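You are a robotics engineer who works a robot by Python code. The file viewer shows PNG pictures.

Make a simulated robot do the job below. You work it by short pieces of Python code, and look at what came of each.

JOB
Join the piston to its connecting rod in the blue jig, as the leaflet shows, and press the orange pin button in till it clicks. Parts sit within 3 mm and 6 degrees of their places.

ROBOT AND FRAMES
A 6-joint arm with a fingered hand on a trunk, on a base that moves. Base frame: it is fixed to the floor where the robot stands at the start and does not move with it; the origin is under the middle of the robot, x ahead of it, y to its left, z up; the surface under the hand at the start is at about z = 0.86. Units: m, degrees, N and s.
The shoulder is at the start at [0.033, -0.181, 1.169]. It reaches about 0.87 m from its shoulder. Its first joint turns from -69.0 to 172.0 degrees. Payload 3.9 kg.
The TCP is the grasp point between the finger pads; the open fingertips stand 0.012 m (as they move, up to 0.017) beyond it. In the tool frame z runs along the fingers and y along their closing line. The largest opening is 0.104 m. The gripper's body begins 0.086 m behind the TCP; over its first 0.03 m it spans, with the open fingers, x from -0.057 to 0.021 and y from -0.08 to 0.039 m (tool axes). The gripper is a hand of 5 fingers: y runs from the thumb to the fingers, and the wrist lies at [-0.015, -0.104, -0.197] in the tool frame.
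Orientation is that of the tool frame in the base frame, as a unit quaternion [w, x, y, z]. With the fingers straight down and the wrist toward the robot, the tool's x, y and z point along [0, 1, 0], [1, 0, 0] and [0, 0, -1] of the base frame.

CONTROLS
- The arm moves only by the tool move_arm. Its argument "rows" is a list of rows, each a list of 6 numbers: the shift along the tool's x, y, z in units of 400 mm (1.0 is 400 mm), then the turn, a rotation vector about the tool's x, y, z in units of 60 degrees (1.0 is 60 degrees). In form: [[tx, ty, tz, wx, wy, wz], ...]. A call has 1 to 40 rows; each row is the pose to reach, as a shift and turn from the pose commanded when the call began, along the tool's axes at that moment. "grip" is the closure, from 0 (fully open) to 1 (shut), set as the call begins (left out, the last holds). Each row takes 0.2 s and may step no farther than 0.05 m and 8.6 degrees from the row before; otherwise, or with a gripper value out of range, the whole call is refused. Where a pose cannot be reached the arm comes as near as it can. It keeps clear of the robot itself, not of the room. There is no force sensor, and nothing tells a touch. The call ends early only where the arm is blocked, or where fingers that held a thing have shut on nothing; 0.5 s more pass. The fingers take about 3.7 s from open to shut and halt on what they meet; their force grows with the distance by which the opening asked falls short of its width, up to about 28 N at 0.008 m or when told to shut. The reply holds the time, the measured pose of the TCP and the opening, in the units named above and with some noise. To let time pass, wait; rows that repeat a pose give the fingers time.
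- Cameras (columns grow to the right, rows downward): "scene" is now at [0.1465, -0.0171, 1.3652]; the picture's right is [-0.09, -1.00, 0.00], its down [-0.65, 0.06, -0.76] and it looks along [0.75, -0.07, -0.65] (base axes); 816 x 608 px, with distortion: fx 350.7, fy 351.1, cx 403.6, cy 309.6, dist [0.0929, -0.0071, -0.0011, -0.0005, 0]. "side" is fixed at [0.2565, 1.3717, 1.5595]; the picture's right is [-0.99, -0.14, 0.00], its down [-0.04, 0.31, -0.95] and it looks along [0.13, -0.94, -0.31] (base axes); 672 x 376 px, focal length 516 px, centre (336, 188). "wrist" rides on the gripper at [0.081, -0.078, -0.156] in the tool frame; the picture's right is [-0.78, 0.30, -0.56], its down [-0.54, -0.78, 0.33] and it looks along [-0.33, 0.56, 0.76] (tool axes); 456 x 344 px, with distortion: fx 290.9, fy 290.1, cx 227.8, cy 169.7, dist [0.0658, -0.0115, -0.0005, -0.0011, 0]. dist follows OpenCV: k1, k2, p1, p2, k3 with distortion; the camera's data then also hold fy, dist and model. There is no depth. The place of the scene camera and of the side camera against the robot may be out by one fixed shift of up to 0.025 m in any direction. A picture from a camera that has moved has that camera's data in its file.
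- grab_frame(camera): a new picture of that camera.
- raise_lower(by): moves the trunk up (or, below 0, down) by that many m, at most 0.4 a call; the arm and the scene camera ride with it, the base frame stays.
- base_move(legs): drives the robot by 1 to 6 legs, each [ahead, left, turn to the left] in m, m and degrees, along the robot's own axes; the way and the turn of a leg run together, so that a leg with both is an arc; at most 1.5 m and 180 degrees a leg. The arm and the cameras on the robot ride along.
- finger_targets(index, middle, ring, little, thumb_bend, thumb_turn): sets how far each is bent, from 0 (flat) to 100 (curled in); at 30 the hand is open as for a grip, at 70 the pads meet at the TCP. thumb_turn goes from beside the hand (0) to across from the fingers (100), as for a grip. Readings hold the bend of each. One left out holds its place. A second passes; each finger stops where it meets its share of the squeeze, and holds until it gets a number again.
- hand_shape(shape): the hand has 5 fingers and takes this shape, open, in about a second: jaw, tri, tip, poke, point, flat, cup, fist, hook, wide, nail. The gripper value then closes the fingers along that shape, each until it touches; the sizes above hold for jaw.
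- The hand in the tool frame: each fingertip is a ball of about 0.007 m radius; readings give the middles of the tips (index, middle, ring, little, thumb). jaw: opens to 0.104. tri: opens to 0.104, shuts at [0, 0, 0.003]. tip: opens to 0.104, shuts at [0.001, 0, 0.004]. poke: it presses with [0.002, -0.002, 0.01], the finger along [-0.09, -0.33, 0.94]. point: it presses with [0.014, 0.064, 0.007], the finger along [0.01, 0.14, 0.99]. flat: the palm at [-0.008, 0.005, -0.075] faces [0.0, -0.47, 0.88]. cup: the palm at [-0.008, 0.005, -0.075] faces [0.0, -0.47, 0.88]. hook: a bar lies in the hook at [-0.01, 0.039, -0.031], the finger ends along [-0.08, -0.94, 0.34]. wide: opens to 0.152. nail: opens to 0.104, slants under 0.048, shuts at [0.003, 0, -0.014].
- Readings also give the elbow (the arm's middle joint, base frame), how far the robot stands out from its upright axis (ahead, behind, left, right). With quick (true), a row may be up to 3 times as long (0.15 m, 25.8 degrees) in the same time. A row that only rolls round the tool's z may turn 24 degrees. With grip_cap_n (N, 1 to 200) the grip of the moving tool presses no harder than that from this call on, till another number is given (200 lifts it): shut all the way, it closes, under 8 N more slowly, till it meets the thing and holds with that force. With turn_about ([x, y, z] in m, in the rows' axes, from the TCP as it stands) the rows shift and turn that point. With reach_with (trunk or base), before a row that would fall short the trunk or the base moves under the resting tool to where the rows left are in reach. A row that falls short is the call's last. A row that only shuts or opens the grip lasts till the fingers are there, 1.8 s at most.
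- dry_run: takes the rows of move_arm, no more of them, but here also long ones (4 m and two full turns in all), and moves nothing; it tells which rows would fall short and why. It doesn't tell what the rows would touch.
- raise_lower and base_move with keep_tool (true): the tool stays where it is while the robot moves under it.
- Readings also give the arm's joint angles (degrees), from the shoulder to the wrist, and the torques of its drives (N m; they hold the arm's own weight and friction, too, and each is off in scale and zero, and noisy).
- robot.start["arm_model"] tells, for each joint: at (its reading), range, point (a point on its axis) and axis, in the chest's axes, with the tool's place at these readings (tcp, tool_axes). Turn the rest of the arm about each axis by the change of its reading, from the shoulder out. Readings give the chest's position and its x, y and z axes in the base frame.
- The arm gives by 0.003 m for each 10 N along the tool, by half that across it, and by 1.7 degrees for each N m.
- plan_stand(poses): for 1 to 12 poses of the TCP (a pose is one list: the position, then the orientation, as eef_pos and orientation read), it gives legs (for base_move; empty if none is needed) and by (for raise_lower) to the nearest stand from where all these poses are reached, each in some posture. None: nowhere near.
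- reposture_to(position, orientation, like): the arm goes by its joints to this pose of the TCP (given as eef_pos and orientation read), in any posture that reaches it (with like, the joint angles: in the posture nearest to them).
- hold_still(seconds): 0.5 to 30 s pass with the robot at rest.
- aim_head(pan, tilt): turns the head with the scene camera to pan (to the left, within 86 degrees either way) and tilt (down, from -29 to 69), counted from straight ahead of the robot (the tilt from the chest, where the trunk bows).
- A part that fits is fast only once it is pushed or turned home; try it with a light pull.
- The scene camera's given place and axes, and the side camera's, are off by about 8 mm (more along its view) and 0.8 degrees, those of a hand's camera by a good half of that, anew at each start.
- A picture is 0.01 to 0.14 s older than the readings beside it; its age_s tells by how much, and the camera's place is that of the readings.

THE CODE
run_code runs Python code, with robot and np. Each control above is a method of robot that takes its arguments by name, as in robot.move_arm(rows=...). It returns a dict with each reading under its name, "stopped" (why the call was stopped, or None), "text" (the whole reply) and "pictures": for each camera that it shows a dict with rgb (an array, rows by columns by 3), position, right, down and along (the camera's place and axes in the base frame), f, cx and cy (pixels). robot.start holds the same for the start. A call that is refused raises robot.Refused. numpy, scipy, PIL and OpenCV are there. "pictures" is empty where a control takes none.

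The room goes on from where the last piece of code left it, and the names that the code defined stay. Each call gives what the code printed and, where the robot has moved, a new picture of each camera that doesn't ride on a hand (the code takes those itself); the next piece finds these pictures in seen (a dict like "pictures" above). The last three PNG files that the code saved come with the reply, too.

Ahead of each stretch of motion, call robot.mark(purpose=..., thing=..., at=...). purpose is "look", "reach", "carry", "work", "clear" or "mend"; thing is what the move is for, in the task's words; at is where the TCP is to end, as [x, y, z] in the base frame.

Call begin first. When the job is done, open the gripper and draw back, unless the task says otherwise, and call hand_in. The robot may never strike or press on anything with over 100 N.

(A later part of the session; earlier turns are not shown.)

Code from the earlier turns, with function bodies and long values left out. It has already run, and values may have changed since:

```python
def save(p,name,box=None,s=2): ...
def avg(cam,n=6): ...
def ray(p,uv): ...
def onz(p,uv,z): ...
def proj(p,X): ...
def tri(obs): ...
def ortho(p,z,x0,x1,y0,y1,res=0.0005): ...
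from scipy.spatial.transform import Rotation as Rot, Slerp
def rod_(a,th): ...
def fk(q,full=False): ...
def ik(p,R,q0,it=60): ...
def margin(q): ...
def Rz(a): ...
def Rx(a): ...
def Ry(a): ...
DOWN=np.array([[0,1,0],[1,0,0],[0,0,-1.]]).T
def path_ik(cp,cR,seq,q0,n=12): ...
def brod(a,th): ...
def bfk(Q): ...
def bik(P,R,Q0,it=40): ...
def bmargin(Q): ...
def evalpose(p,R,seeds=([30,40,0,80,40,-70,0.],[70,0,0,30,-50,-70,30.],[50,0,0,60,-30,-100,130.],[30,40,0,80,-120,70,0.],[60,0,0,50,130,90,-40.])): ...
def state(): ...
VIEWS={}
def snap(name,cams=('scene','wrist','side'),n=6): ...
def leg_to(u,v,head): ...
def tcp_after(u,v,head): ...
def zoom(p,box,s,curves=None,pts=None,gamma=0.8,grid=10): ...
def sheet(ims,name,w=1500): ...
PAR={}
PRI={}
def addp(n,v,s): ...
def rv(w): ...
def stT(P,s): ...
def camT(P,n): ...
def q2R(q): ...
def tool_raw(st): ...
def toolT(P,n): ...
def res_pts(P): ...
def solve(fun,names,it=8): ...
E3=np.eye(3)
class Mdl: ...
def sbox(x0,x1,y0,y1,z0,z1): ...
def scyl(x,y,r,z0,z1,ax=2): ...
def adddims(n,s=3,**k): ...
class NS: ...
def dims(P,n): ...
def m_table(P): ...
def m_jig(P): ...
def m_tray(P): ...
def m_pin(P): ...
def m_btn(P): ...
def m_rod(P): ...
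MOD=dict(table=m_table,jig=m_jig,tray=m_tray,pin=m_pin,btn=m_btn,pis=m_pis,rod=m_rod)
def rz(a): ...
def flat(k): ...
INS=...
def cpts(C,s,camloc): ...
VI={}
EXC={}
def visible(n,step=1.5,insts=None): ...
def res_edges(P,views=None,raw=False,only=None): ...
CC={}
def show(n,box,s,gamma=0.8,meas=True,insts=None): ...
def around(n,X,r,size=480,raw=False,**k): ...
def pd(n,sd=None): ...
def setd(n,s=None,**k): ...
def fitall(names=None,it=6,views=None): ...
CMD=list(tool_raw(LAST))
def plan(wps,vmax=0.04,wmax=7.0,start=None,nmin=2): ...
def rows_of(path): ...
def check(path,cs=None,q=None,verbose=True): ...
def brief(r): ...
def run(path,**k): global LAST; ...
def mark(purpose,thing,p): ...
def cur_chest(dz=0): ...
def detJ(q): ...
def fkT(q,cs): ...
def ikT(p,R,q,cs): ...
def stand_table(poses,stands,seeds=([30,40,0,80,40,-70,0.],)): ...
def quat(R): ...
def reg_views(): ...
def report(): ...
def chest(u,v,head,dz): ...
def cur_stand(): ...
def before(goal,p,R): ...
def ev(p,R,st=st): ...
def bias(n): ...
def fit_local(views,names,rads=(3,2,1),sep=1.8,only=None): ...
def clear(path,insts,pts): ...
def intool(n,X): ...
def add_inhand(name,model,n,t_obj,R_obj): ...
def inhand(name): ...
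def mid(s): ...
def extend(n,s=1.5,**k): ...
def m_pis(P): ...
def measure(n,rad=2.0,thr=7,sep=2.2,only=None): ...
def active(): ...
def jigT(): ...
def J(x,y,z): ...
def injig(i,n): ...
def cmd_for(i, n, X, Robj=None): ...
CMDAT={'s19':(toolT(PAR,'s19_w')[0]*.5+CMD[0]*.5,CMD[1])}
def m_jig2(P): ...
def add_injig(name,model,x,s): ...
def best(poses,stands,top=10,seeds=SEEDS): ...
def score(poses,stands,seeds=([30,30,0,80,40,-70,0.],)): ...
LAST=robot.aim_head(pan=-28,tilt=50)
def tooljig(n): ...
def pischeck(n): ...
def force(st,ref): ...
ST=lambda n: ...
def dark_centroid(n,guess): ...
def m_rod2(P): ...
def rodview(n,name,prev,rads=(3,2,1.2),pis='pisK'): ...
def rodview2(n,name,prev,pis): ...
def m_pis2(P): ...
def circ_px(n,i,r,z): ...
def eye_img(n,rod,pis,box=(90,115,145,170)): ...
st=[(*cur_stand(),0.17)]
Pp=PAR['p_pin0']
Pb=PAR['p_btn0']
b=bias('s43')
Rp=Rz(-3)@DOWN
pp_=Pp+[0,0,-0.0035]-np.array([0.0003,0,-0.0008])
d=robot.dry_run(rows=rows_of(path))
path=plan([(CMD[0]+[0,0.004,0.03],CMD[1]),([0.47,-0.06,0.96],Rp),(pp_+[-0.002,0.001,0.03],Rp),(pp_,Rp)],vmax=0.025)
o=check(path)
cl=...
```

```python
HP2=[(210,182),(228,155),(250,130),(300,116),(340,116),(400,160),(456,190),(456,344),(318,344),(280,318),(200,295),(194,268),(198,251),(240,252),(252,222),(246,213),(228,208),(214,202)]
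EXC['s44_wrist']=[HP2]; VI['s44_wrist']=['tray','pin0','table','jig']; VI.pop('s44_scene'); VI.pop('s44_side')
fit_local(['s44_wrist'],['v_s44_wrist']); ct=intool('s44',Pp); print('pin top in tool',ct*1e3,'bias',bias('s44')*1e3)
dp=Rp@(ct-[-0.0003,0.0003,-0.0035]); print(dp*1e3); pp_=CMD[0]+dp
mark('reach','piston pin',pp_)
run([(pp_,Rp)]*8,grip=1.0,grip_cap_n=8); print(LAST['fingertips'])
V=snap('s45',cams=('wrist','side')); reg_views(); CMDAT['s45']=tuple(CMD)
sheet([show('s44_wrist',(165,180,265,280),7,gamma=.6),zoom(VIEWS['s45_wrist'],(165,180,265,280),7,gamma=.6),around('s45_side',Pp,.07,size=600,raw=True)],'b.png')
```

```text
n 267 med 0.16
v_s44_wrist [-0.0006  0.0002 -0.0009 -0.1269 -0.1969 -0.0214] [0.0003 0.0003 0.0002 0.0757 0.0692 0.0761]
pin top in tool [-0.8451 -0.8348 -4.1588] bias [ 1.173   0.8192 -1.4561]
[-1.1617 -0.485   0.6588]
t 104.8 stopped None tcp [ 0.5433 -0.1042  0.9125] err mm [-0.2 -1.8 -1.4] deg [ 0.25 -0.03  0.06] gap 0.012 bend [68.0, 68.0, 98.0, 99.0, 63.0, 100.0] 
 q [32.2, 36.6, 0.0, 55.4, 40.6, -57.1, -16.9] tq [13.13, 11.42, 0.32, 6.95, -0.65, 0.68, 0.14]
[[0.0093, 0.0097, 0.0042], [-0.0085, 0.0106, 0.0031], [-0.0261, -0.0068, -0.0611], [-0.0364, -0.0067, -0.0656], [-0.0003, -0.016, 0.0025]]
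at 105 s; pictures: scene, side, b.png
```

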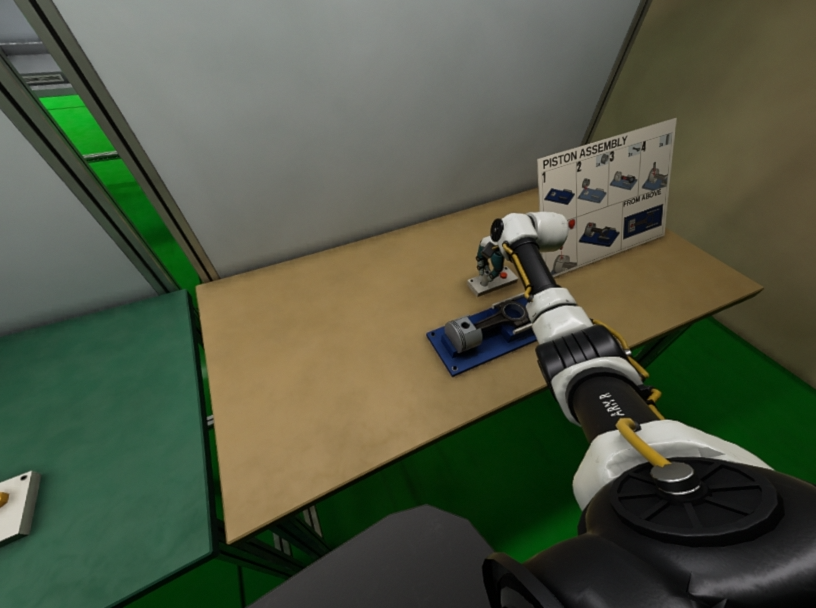

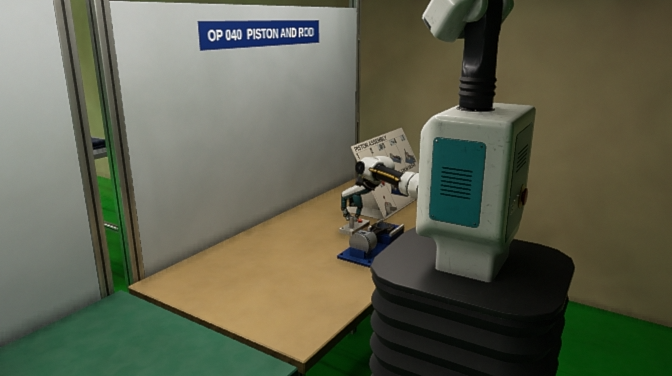

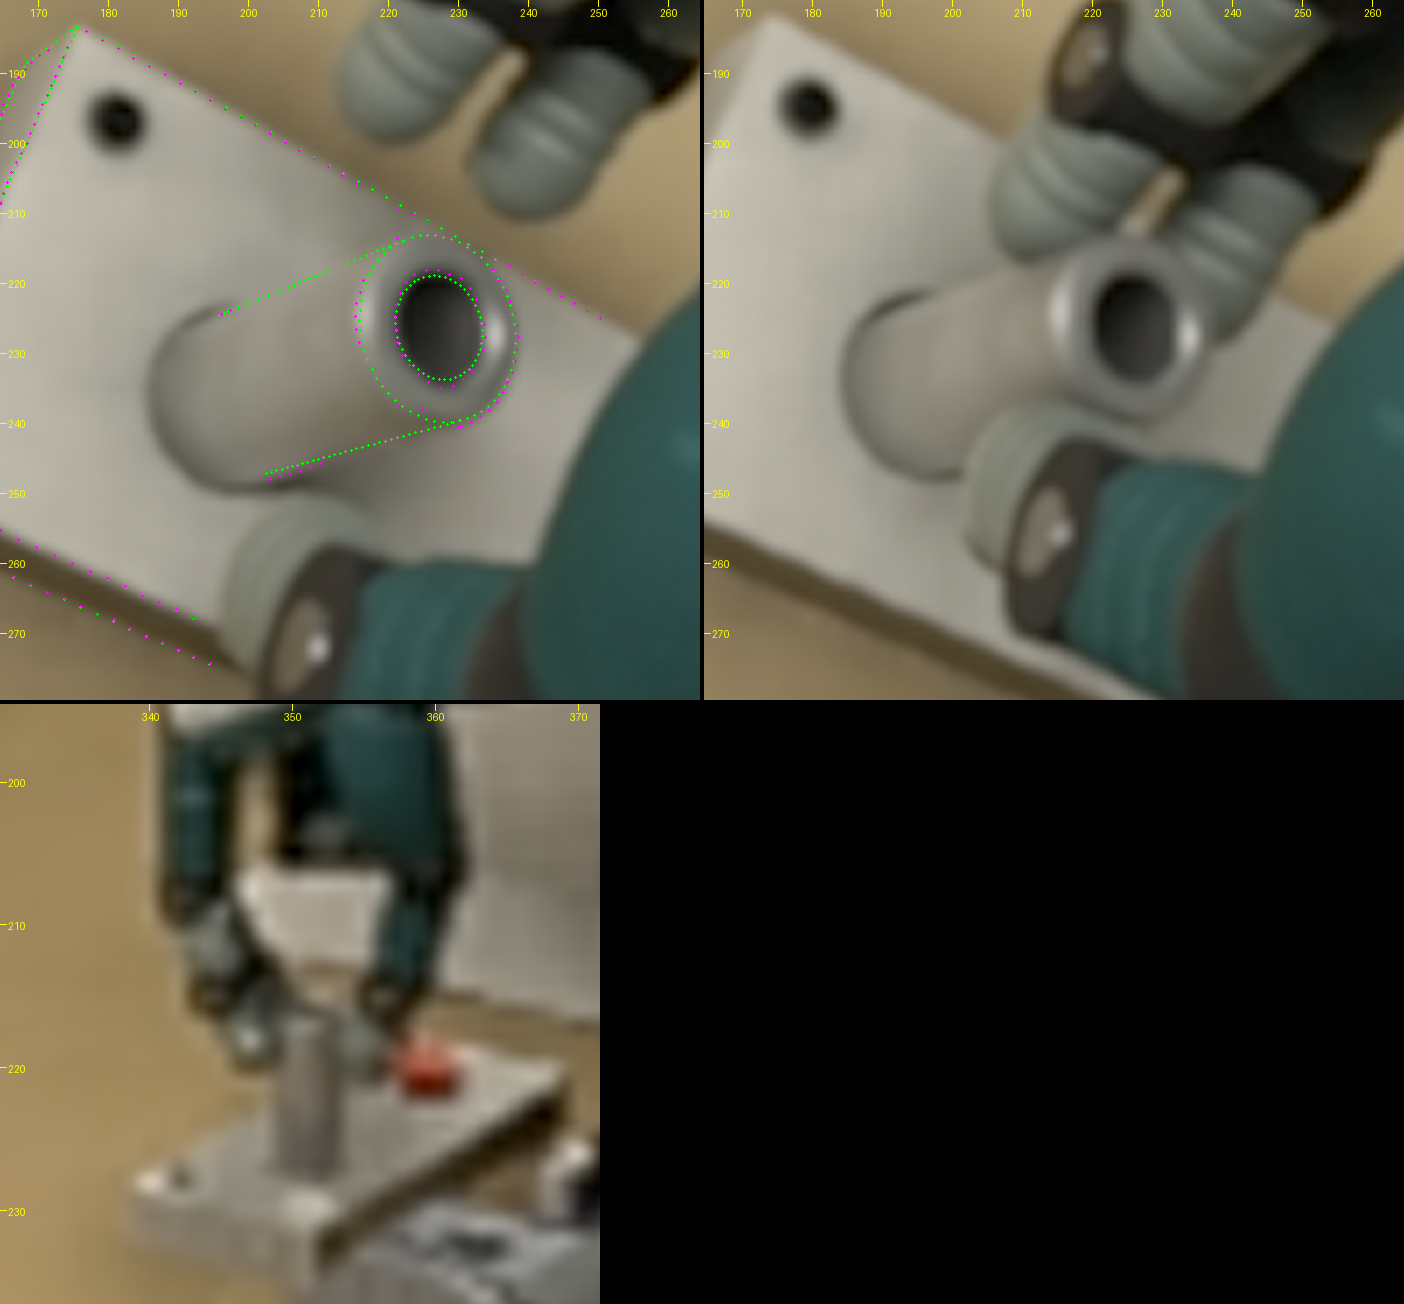

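```python
mark('carry','piston pin',J(0,0,135))
run([(pp_+[0,0,z/1e3],Rp) for z in (2,6,12,19,27,36,45)]); print(LAST['fingertips'])
V=snap('s46'); reg_views(); CMDAT['s46']=tuple(CMD)
sheet([zoom(VIEWS['s45_wrist'],(165,180,265,280),7,gamma=.6),zoom(VIEWS['s46_wrist'],(165,180,265,280),7,gamma=.6),around('s46_side',Pp+[0,0,.02],.07,size=600,raw=True),around('s46_scene',Pp+[0,0,.02],.07,size=600,raw=True)],'b.png')
```

```text
t 106.8 stopped None tcp [ 0.5446 -0.1045  0.9588] err mm [ 1.  -2.1 -0.1] deg [ 0.25 -0.03  0.06] gap 0.0106 bend [68.0, 69.0, 100.0, 100.0, 63.0, 100.0] 
 q [31.4, 39.3, 0.0, 63.5, 40.8, -63.4, -12.1] tq [13.3, 10.96, 0.43, 7.29, -0.72, 0.56, 0.24]
[[0.0086, 0.009, 0.0046], [-0.0073, 0.0088, 0.0032], [-0.0242, -0.0048, -0.065], [-0.0369, -0.0062, -0.0702], [0.0004, -0.0158, 0.0028]]
at 107 s; pictures: scene, side, b.png
```

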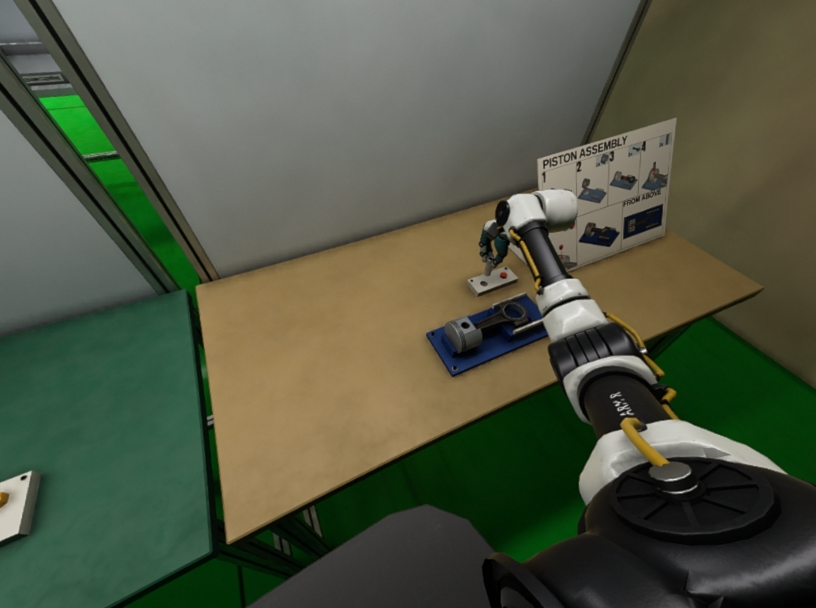

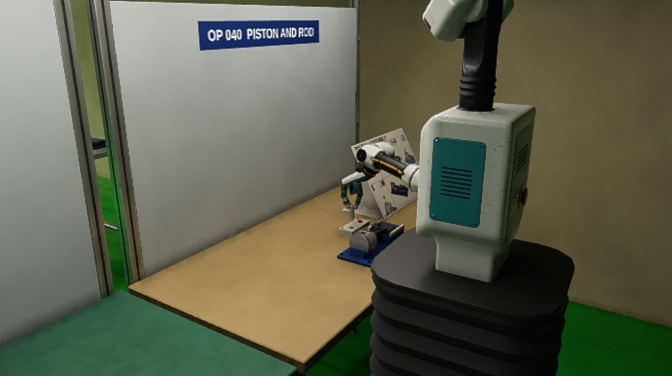

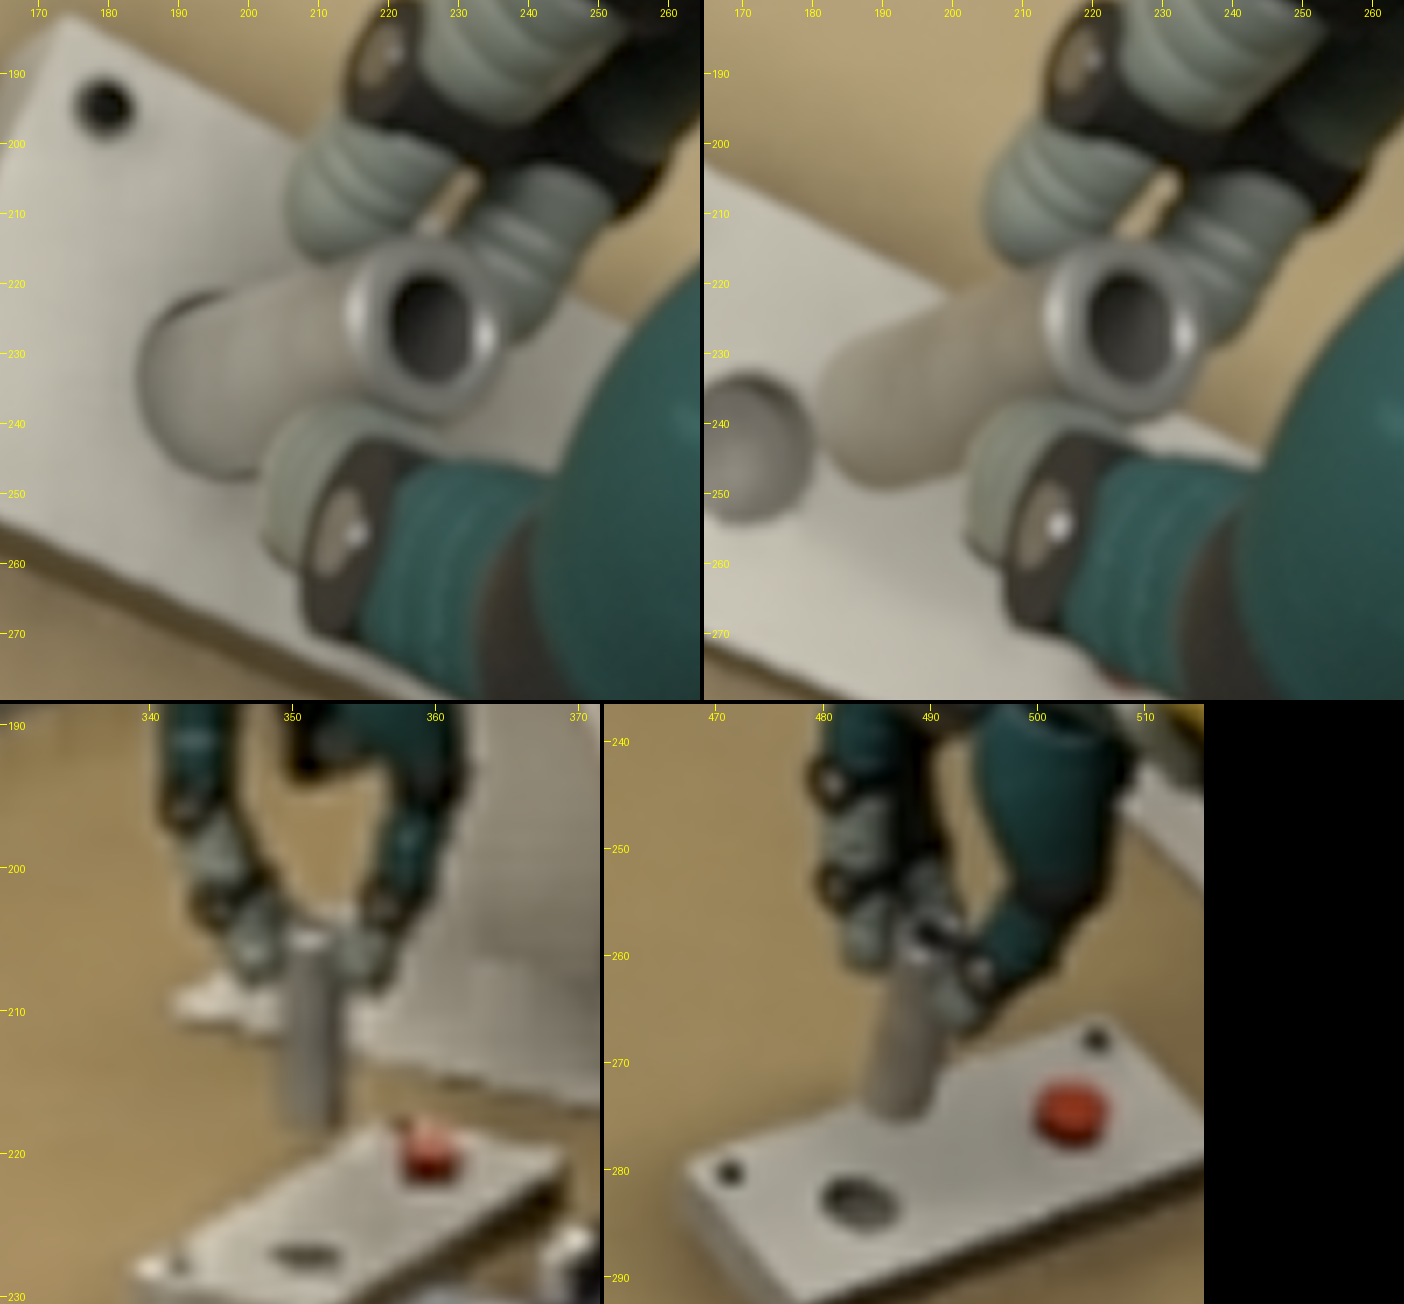

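```python
adddims('pinf',s=1,r=8.7,ri=5.2,L=50,ch=1.0); setd('pinf',s=4,L=50); setd('pinf',s=.2,ch=1.0)
def m_pinf(P):
    d=dims(P,'pinf'); m=Mdl(); m.circ((0,0,0),2,d.ri); m.circ((0,0,-d.ch),2,d.r); m.sil((0,0,-d.ch),(0,0,-d.L+d.ch),d.r); m.circ((0,0,-d.L+d.ch),2,d.r); m.solids.append(scyl(0,0,d.r,-d.L+d.ch,-d.ch)); return m
MOD['pinf']=m_pinf
VI['s45_wrist']=['tray','pin0','table','jig']
HP3=[(202,205),(212,182),(228,155),(250,130),(300,116),(340,116),(400,160),(456,190),(456,344),(318,344),(280,318),(205,275),(199,255),(202,240),(210,235),(222,237),(230,241),(238,232),(236,222),(229,213),(222,211),(213,219),(205,218)]
EXC['s45_wrist']=[HP3]; fit_local(['s45_wrist'],['v_s45_wrist'])
add_inhand('pinA','pinf','s45',Pp,E3); PRI['h_pinA'][1][:]=[.001,.001,.0005,4,4,.01]
VI['s46_wrist']=['tray','pinA','table','jig']; EXC['s46_wrist']=[HP3]
VI['s46_side']=['tray','pinA','btn0']; EXC['s46_side']=[[(338,180),(420,150),(420,215),(360,210),(354,209),(354,203),(349,203),(349,209),(340,209)]]
VI['s46_scene']=['tray','pinA','btn0','jig','pisZ','rodZ','table']; EXC['s46_scene']=[[(476,240),(480,215),(540,180),(640,340),(560,360),(535,300),(512,262),(500,266),(491,269),(490,262),(486,263),(479,262)],EXC['s24_scene'][1]]
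fit_local(['s46_wrist','s46_side','s46_scene'],['h_pinA','d_pinf','v_s46_wrist','v_s46_scene'],rads=(4,3,2,1.2))
def pin_ends(i,n,ref='pisZ'):
    t,R=INS[i][1](PAR,n+'_w'); tj,Rj=INS[ref][1](PAR,0); L=dims(PAR,'pinf').L
    return 'top',((t-tj)@Rj*1e3).round(2),'bottom',((t-R[:,2]*L/1e3-tj)@Rj*1e3).round(2),'lean',np.degrees((R[:,2]@Rj)[:2]).round(2)
print(pin_ends('pinA','s46'))
sheet([show('s46_wrist',(165,180,265,280),7,gamma=.6),around('s46_side',Pp+[0,0,.02],.05,size=380),around('s46_scene',Pp+[0,0,.02],.05,size=380)],'b.png')
L=dims(PAR,'pinf').L; tp,Rpz=INS['pisZ'][1](PAR,0)
def PZ(x,y,z): t,R=INS['pisZ'][1](PAR,0); return t+R@np.array([x,y,z])/1e3
hov=cmd_for('pinA','s46',PZ(0,0,29.8+L+12),Rz(68)); print(hov[0],hov[1][:,2])
Rm_=Slerp([0,1],Rot.from_matrix([CMD[1],hov[1]]))
path=plan([([0.52,-0.07,0.995],Rm_(0.2).as_matrix()),([0.45,0.015,1.012],Rm_(0.75).as_matrix()),hov],vmax=0.02,wmax=6); o=check(path)
hp,hR=inhand('pinA'); cl=clear(path,['pisZ','jig','rodZ'],[hp-hR[:,2]*L/1e3]); print(cl)
d=robot.dry_run(rows=rows_of(path)); print(d['text'])
```

```text
n 242 med 0.11
v_s45_wrist [ 0.0006  0.0001 -0.0005 -0.1453 -0.0777 -0.0491] [0.0003 0.0003 0.0002 0.0742 0.0677 0.0768]
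n 1040 med 0.09
h_pinA [-0.0004 -0.0006 -0.0026  0.4888  0.2452 -0.    ] [0.0003 0.0003 0.0005 0.7326 0.723  0.01  ]
d_pinf [ 8.813   5.2    51.4668  0.9872] [0.112  1.     1.5853 0.1976]
v_s46_wrist [ 0.0008 -0.0003 -0.0004 -0.1047  0.0177  0.0253] [0.0004 0.0004 0.0002 0.0663 0.0759 0.0603]
v_s46_scene [-0.0001 -0.0001  0.      0.0105  0.0236  0.0195] [0.0005 0.0005 0.0003 0.0316 0.0335 0.0298]
('top', array([ 135.34, -152.29,   51.18]), 'bottom', array([ 134.71, -152.3 ,   -0.28]), 'lean', array([0.69, 0.01]))
[0.407  0.0497 1.0012] [ 0.007  0.007 -1.   ]
14 rows; min margin 35.1 max err 0.01 elbow z min 114.1 max step 5.1 end [  8.  58.   0. 100.  89. -80. -53.]
[62. 56. 63. 54. 43. 38. 34. 36. 24. 14. 12.  8.  5.  4.]
every row is in reach
fingertips at the last pose, as now bent (base frame): [[0.391, -0.114, 0.996], [0.402, -0.127, 0.998], [0.401, -0.15, 1.065], [0.408, -0.159, 1.07], [0.378, -0.137, 0.997]]
at 107 s; pictures: scene, side, b.png
```

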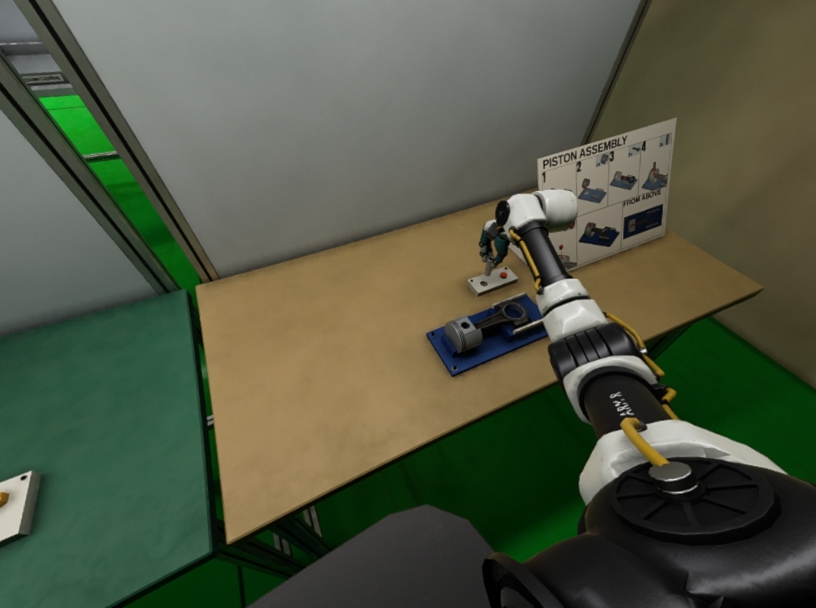

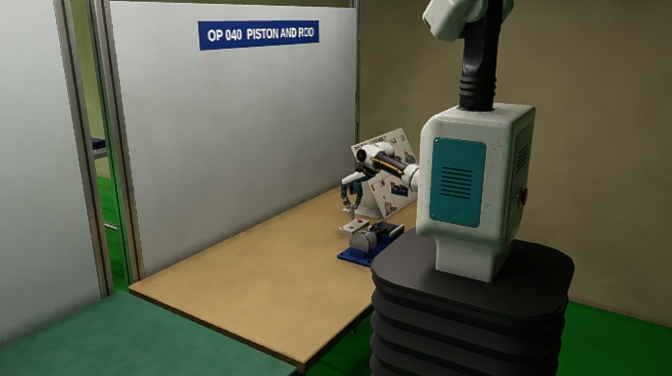

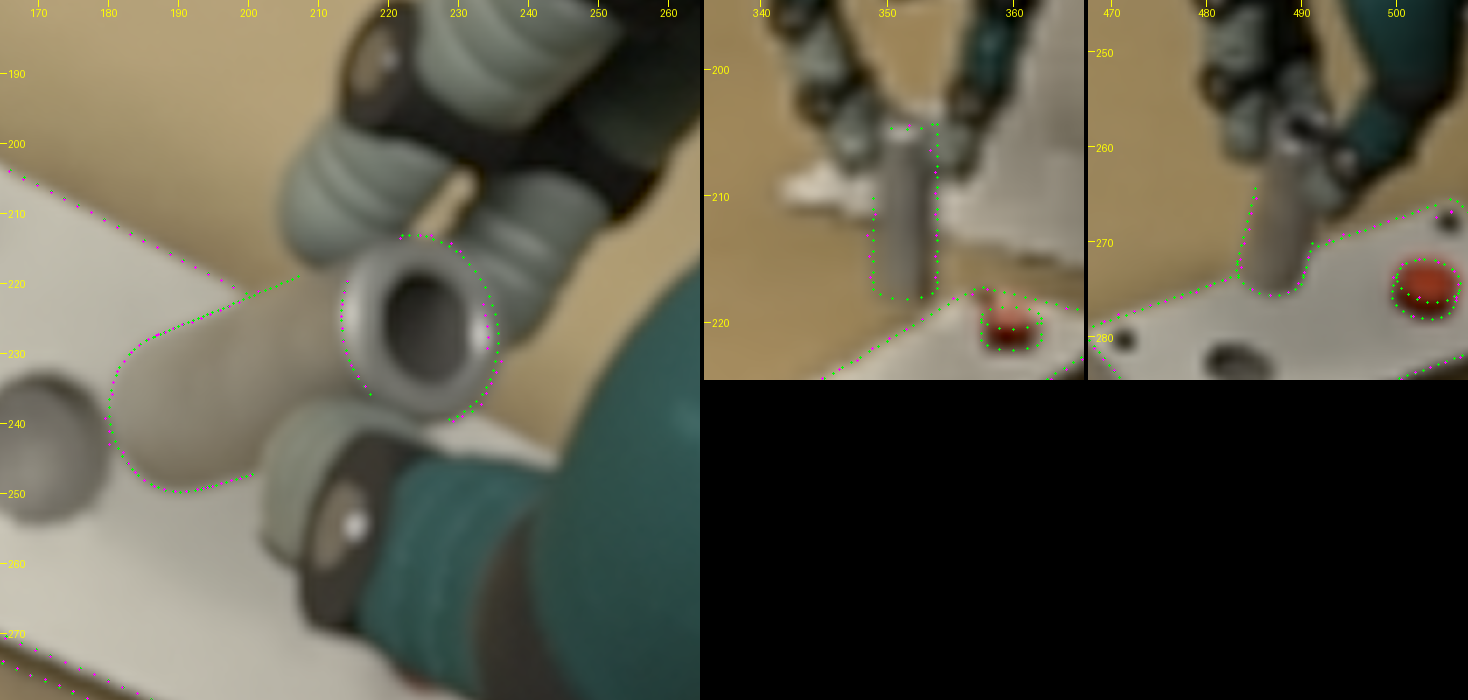

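```python
def m_pinf2(P):
    m=m_pinf(P); d=dims(P,'pinf'); m.solids.append(scyl(0,0,d.r-d.ch-.6,-d.L,0)); return m
MOD['pinf']=m_pinf2; CC.clear()
mark('carry','piston pin',hov[0]); run(path); print(LAST['fingertips'])
V=snap('s47'); reg_views(); CMDAT['s47']=tuple(CMD)
for c in ('wrist','scene','side'): VI['s47_'+c]=['rodZ','jig','tray','pisZ','pinA','btn0','table']
EXC['s47_wrist']=[HP3]
show('s47_wrist',(60,100,330,344),4).save('a.png'); X=PZ(0,0,50)
sheet([around('s47_side',X,.09,size=740),around('s47_scene',X,.09,size=740)],'b.png')
```

```text
t 110.8 stopped None tcp [0.4081 0.0485 1.0014] err mm [ 1.  -1.1  0.2] deg [ 0.4  -0.06  0.01] gap 0.0104 bend [68.0, 68.0, 100.0, 100.0, 63.0, 100.0] 
 q [8.0, 58.0, 0.0, 100.6, 89.4, -79.9, -52.3] tq [9.74, 13.01, 0.4, 4.33, -0.17, 0.3, 0.15]
[[0.0086, 0.009, 0.0046], [-0.0075, 0.0089, 0.0039], [-0.0242, -0.0048, -0.065], [-0.0369, -0.0062, -0.0702], [0.001, -0.0163, 0.0037]]
at 111 s; pictures: scene, side, a.png, b.png
```

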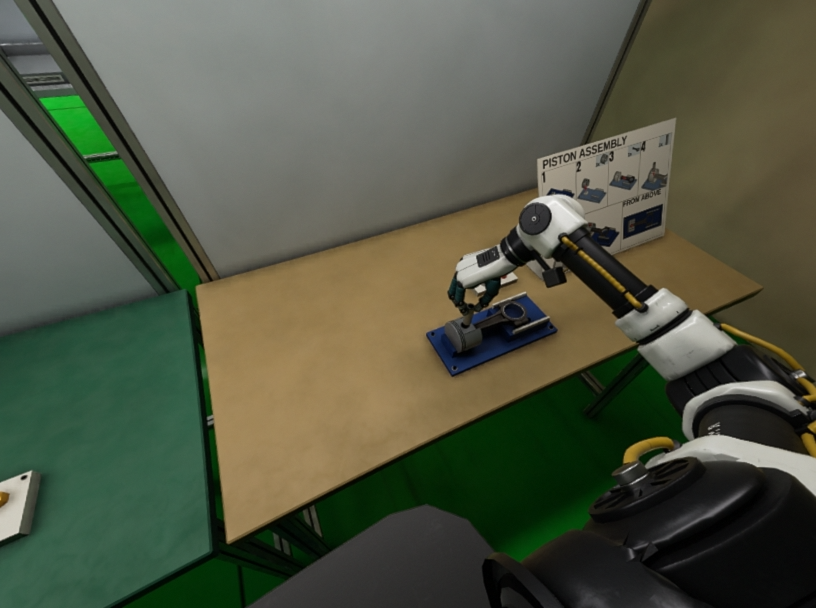

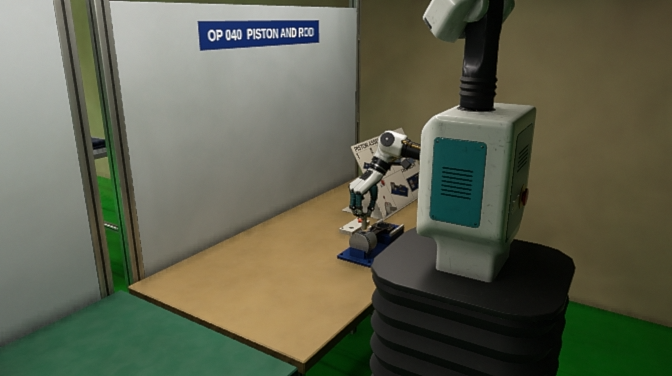

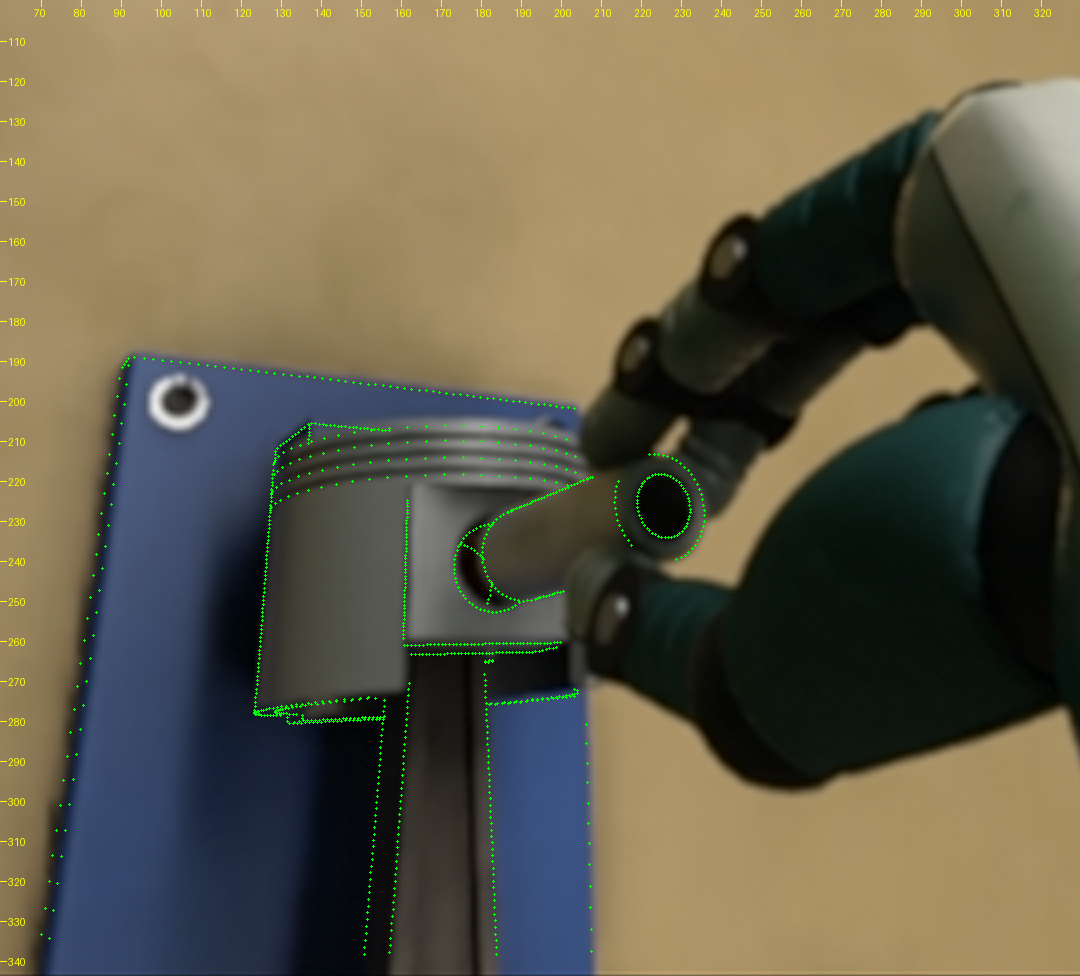

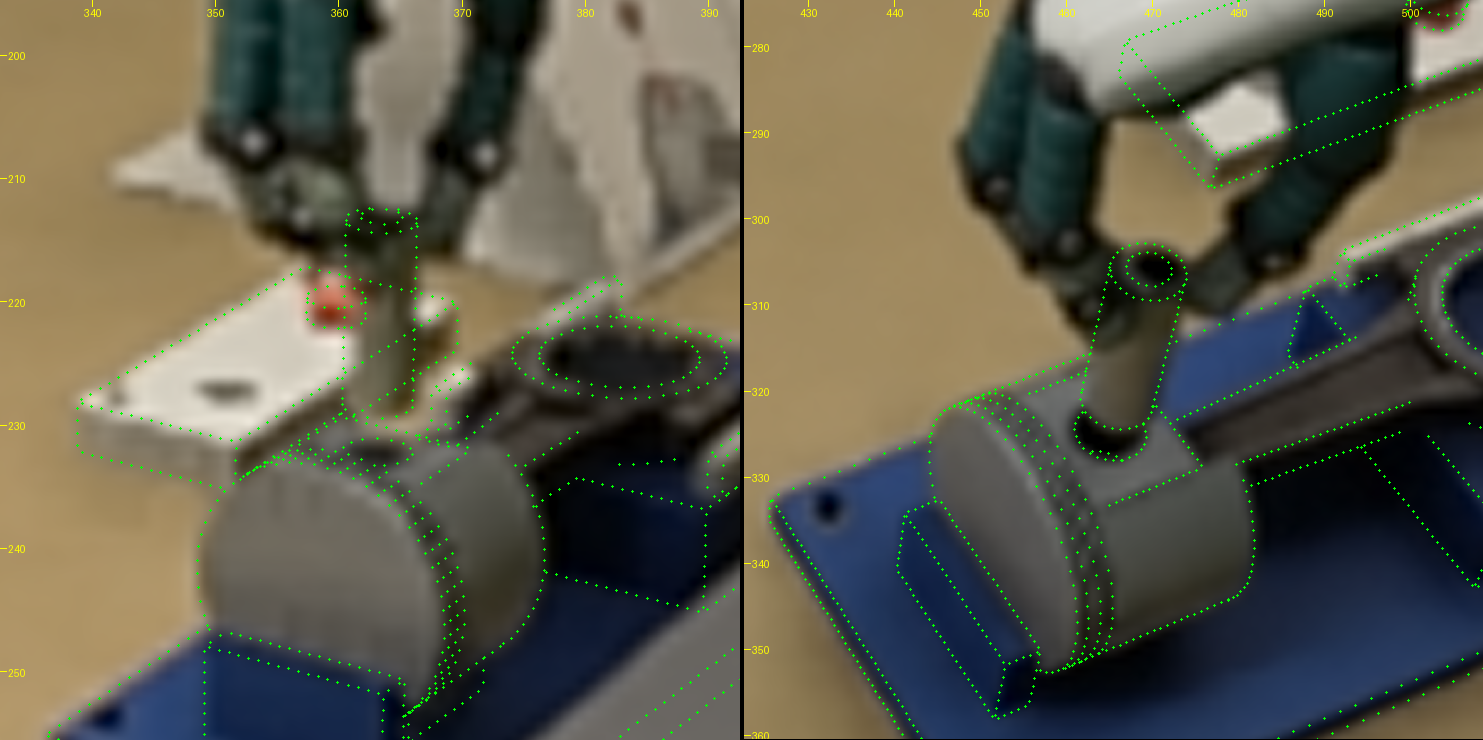

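```python
EXC['s47_side']=[[(346,180),(420,130),(420,215),(372,217),(367,217.5),(360,217.5),(350,215)],EXC['s33_side'][1],EXC['s33_side'][2]]
EXC['s47_scene']=[[(444,292),(452,255),(540,190),(600,200),(720,330),(660,350),(560,290),(520,268),(501,280),(500,296),(486,309),(478,314),(473,311),(475,301),(466,301),(465,308),(469,313),(463,317),(452,305)],EXC['s24_scene'][1]]
vs=['s46_wrist','s46_side','s46_scene','s47_wrist','s47_side','s47_scene']
def fit_local(views,names,rads=(3,2,1),sep=1.8,only=None,thr=7):
    for rad in rads:
        for n in views: measure(n,rad=rad,sep=sep,thr=thr)
        s=solve(lambda P:res_edges(P,views,only=only)*0.6,names)
    e=res_edges(PAR,views,raw=True); print('n',len(e),'med',np.median(abs(e)).round(2))
    for n in names: print(n,PAR[n],s[n])
fit_local(vs,['h_pinA','d_pinf','v_s46_wrist','v_s47_wrist','v_s47_scene'],rads=(2.5,2,1.2),thr=4)
print(pin_ends('pinA','s47'),bias('s47')*1e3)
sv=PAR['p_rodZ'].copy(); fit_local(['s47_wrist','s47_scene','s46_scene','s43_wrist'],['p_rodZ'],rads=(1.5,)); print(PAR['p_pisZ'])
sheet([show('s47_wrist',(150,195,250,285),7.4,gamma=.5),zoom(VIEWS['s47_wrist'],(150,195,250,285),7.4,gamma=.5),around('s47_side',X,.05,size=500),around('s47_scene',X,.05,size=500)],'b.png')
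```

```text
n 2555 med 0.11
h_pinA [-0.0003 -0.0007 -0.0028  0.5686  0.8165 -0.    ] [0.0002 0.0002 0.0004 0.4269 0.5053 0.01  ]
d_pinf [ 8.8765  5.3861 51.3237  0.9225] [0.0793 0.101  0.9769 0.164 ]
v_s46_wrist [ 0.0008 -0.0004 -0.0004 -0.1059  0.0157  0.028 ] [0.0004 0.0004 0.0002 0.0663 0.0759 0.0604]
v_s47_wrist [-0.0002  0.0011 -0.0004 -0.0251 -0.0009  0.0669] [0.0002 0.0002 0.0003 0.0399 0.0432 0.0582]
v_s47_scene [-0.0001 -0.0001 -0.      0.0076  0.0326  0.0176] [0.0005 0.0005 0.0003 0.0321 0.0337 0.0293]
('top', array([-0.6 , -1.01, 93.33]), 'bottom', array([-0.94, -0.72, 42.01]), 'lean', array([ 0.38, -0.32])) [ 0.9662 -1.0054  0.2731]
n 2373 med 0.11
p_rodZ [-0.0455 -0.0984 51.2762  0.0069 -0.0329  0.5636] [0.2051 0.4177 0.2833 0.2414 0.2841 0.1967]
[-0.3094  0.5516 51.2393  0.235  -0.1694  0.335 ]
at 111 s; pictures: b.png
```

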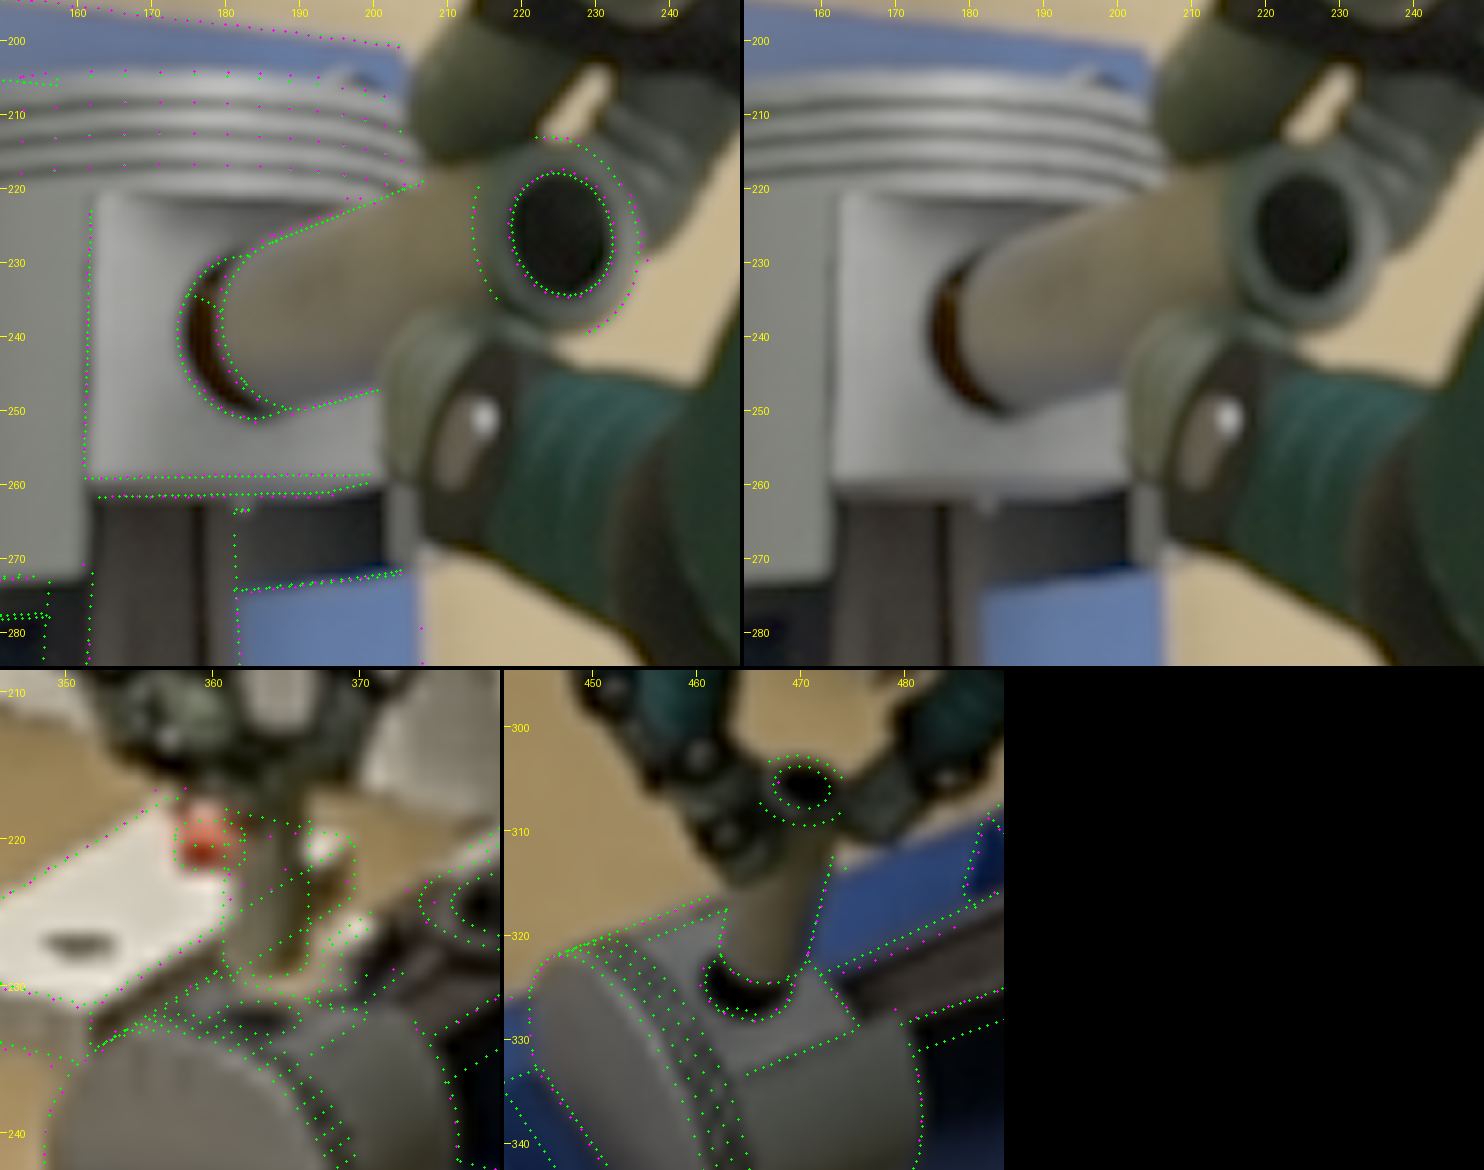

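```python
import inspect
print(CMD, brief(LAST) if callable(brief) else None)
```

```text
t 110.8 stopped None tcp [0.4081 0.0485 1.0014] err mm [ 1.  -1.1  0.2] deg [ 0.4  -0.06  0.01] gap 0.0104 bend [68.0, 68.0, 100.0, 100.0, 63.0, 100.0] 
 q [8.0, 58.0, 0.0, 100.6, 89.4, -79.9, -52.3] tq [9.74, 13.01, 0.4, 4.33, -0.17, 0.3, 0.15]
[array([0.407 , 0.0497, 1.0012]), array([[-0.9062,  0.4227,  0.007 ],
       [ 0.4228,  0.9062,  0.007 ],
       [-0.0034,  0.0093, -1.    ]])] None
at 111 s; pictures: none, as the robot has not moved
```

```python
X=PZ(0,0,45)
sheet([around('s47_scene',X,0.09,raw=True),around('s47_side',X,0.09,raw=True),zoom(VIEWS['s47_wrist'],(0,0,456,344),2)],'a.png')
for z in (93,84,76,54):
    p,R=cmd_for('pinA','s47',PZ(0,0,z),Rz(68)); print(z,p.round(4),np.degrees(Rot.from_matrix(R@CMD[1].T).as_rotvec()).round(2))
print(INS['pisZ'][1](PAR,0))
print(VI['s47_wrist'],VI['s47_scene'],VI['s47_side'])
print([k for k in PAR if 's47' in k or 'pin' in k])
```

```text
93 [0.4076 0.0506 1.0009] [-0.56 -0.21 -0.02]
84 [0.4077 0.0507 0.9919] [-0.56 -0.21 -0.02]
76 [0.4077 0.0507 0.9839] [-0.56 -0.21 -0.02]
54 [0.4077 0.0508 0.9619] [-0.56 -0.21 -0.02]
(array([0.4088, 0.0492, 0.911 ]), array([[ 1.    , -0.0027, -0.003 ],
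       [ 0.0027,  1.    , -0.0041],
       [ 0.003 ,  0.0041,  1.    ]]))
['rodZ', 'jig', 'tray', 'pisZ', 'pinA', 'btn0', 'table'] ['rodZ', 'jig', 'tray', 'pisZ', 'pinA', 'btn0', 'table'] ['rodZ', 'jig', 'tray', 'pisZ', 'pinA', 'btn0', 'table']
['X_pin', 'd_pin', 'p_pin0', 'd_pinf', 'h_pinA', 'v_s47_scene', 'v_s47_wrist']
at 111 s; pictures: a.png
```

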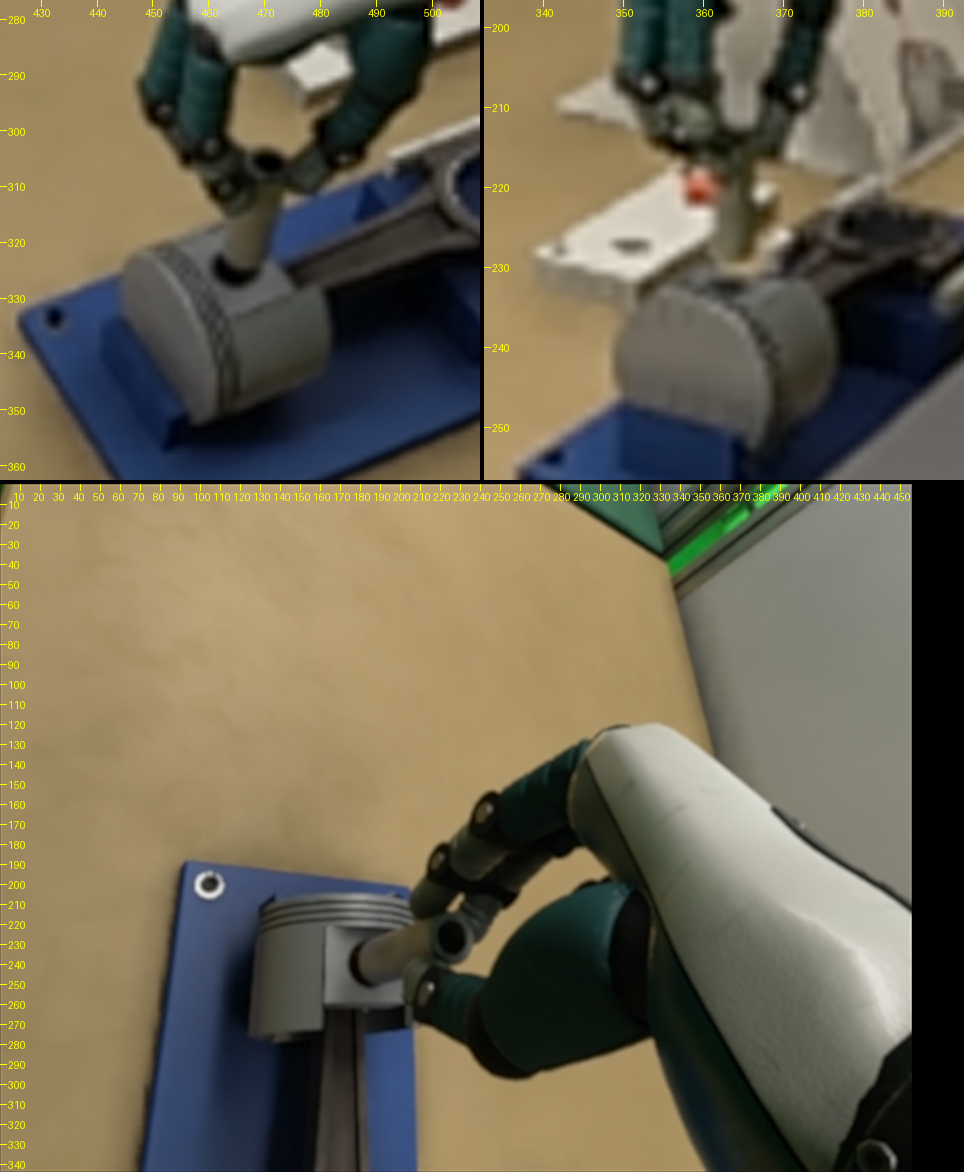

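```python
Rp=INS['pisZ'][1](PAR,0)[1]
p1,R1=cmd_for('pinA','s47',PZ(0,0,82.8),Rp@Rz(68))
pe,_=cmd_for('pinA','s47',PZ(0,0,54),Rp@Rz(68))
mark('carry','pin',pe)
path=plan([(p1,R1)],vmax=0.004,wmax=1); check(path)
run(path)
def look(n,prev,names,exc=True,views=None):
    snap(n); reg_views(); CMDAT[n]=tuple(CMD)
    for c in ('scene','wrist','side'):
        VI[f'{n}_{c}']=list(VI[f'{prev}_{c}'])
        if exc and f'{prev}_{c}' in EXC: EXC[f'{n}_{c}']=EXC[f'{prev}_{c}']
look('s48','s47',[])
print(EXC['s47_scene'],EXC['s47_side'])
X=PZ(0,0,45)
sheet([around('s48_scene',X,0.07),around('s48_side',X,0.07),around('s48_wrist',X,0.06),around('s48_scene',X,0.07,raw=True),around('s48_side',X,0.07,raw=True),around('s48_wrist',X,0.06,raw=True)],'a.png')
```

```text
5 rows; min margin 34.9 max err 0.0 elbow z min 116.5 max step 0.5 end [  8.  56.   0. 100.  87. -80. -54.]
t 112.1 stopped None tcp [0.4082 0.048  0.9906] err mm [ 0.5 -2.7 -0.1] deg [ 0.15  0.1  -0.01] gap 0.0104 bend [68.0, 68.0, 100.0, 100.0, 63.0, 100.0] 
 q [7.6, 56.5, 0.0, 100.2, 87.3, -79.8, -53.1] tq [9.14, 12.59, 0.08, 5.12, -0.09, 0.49, 0.18]
[[(444, 292), (452, 255), (540, 190), (600, 200), (720, 330), (660, 350), (560, 290), (520, 268), (501, 280), (500, 296), (486, 309), (478, 314), (473, 311), (475, 301), (466, 301), (465, 308), (469, 313), (463, 317), (452, 305)], [(498, 240), (535, 215), (535, 155), (680, 115), (670, 240), (545, 284)]] [[(346, 180), (420, 130), (420, 215), (372, 217), (367, 217.5), (360, 217.5), (350, 215)], [(369, 268), (374, 255), (402, 230), (450, 225), (450, 300)], [(340, 208), (348, 140), (410, 120), (440, 190), (368, 217)]]
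at 112 s; pictures: scene, side, a.png
```

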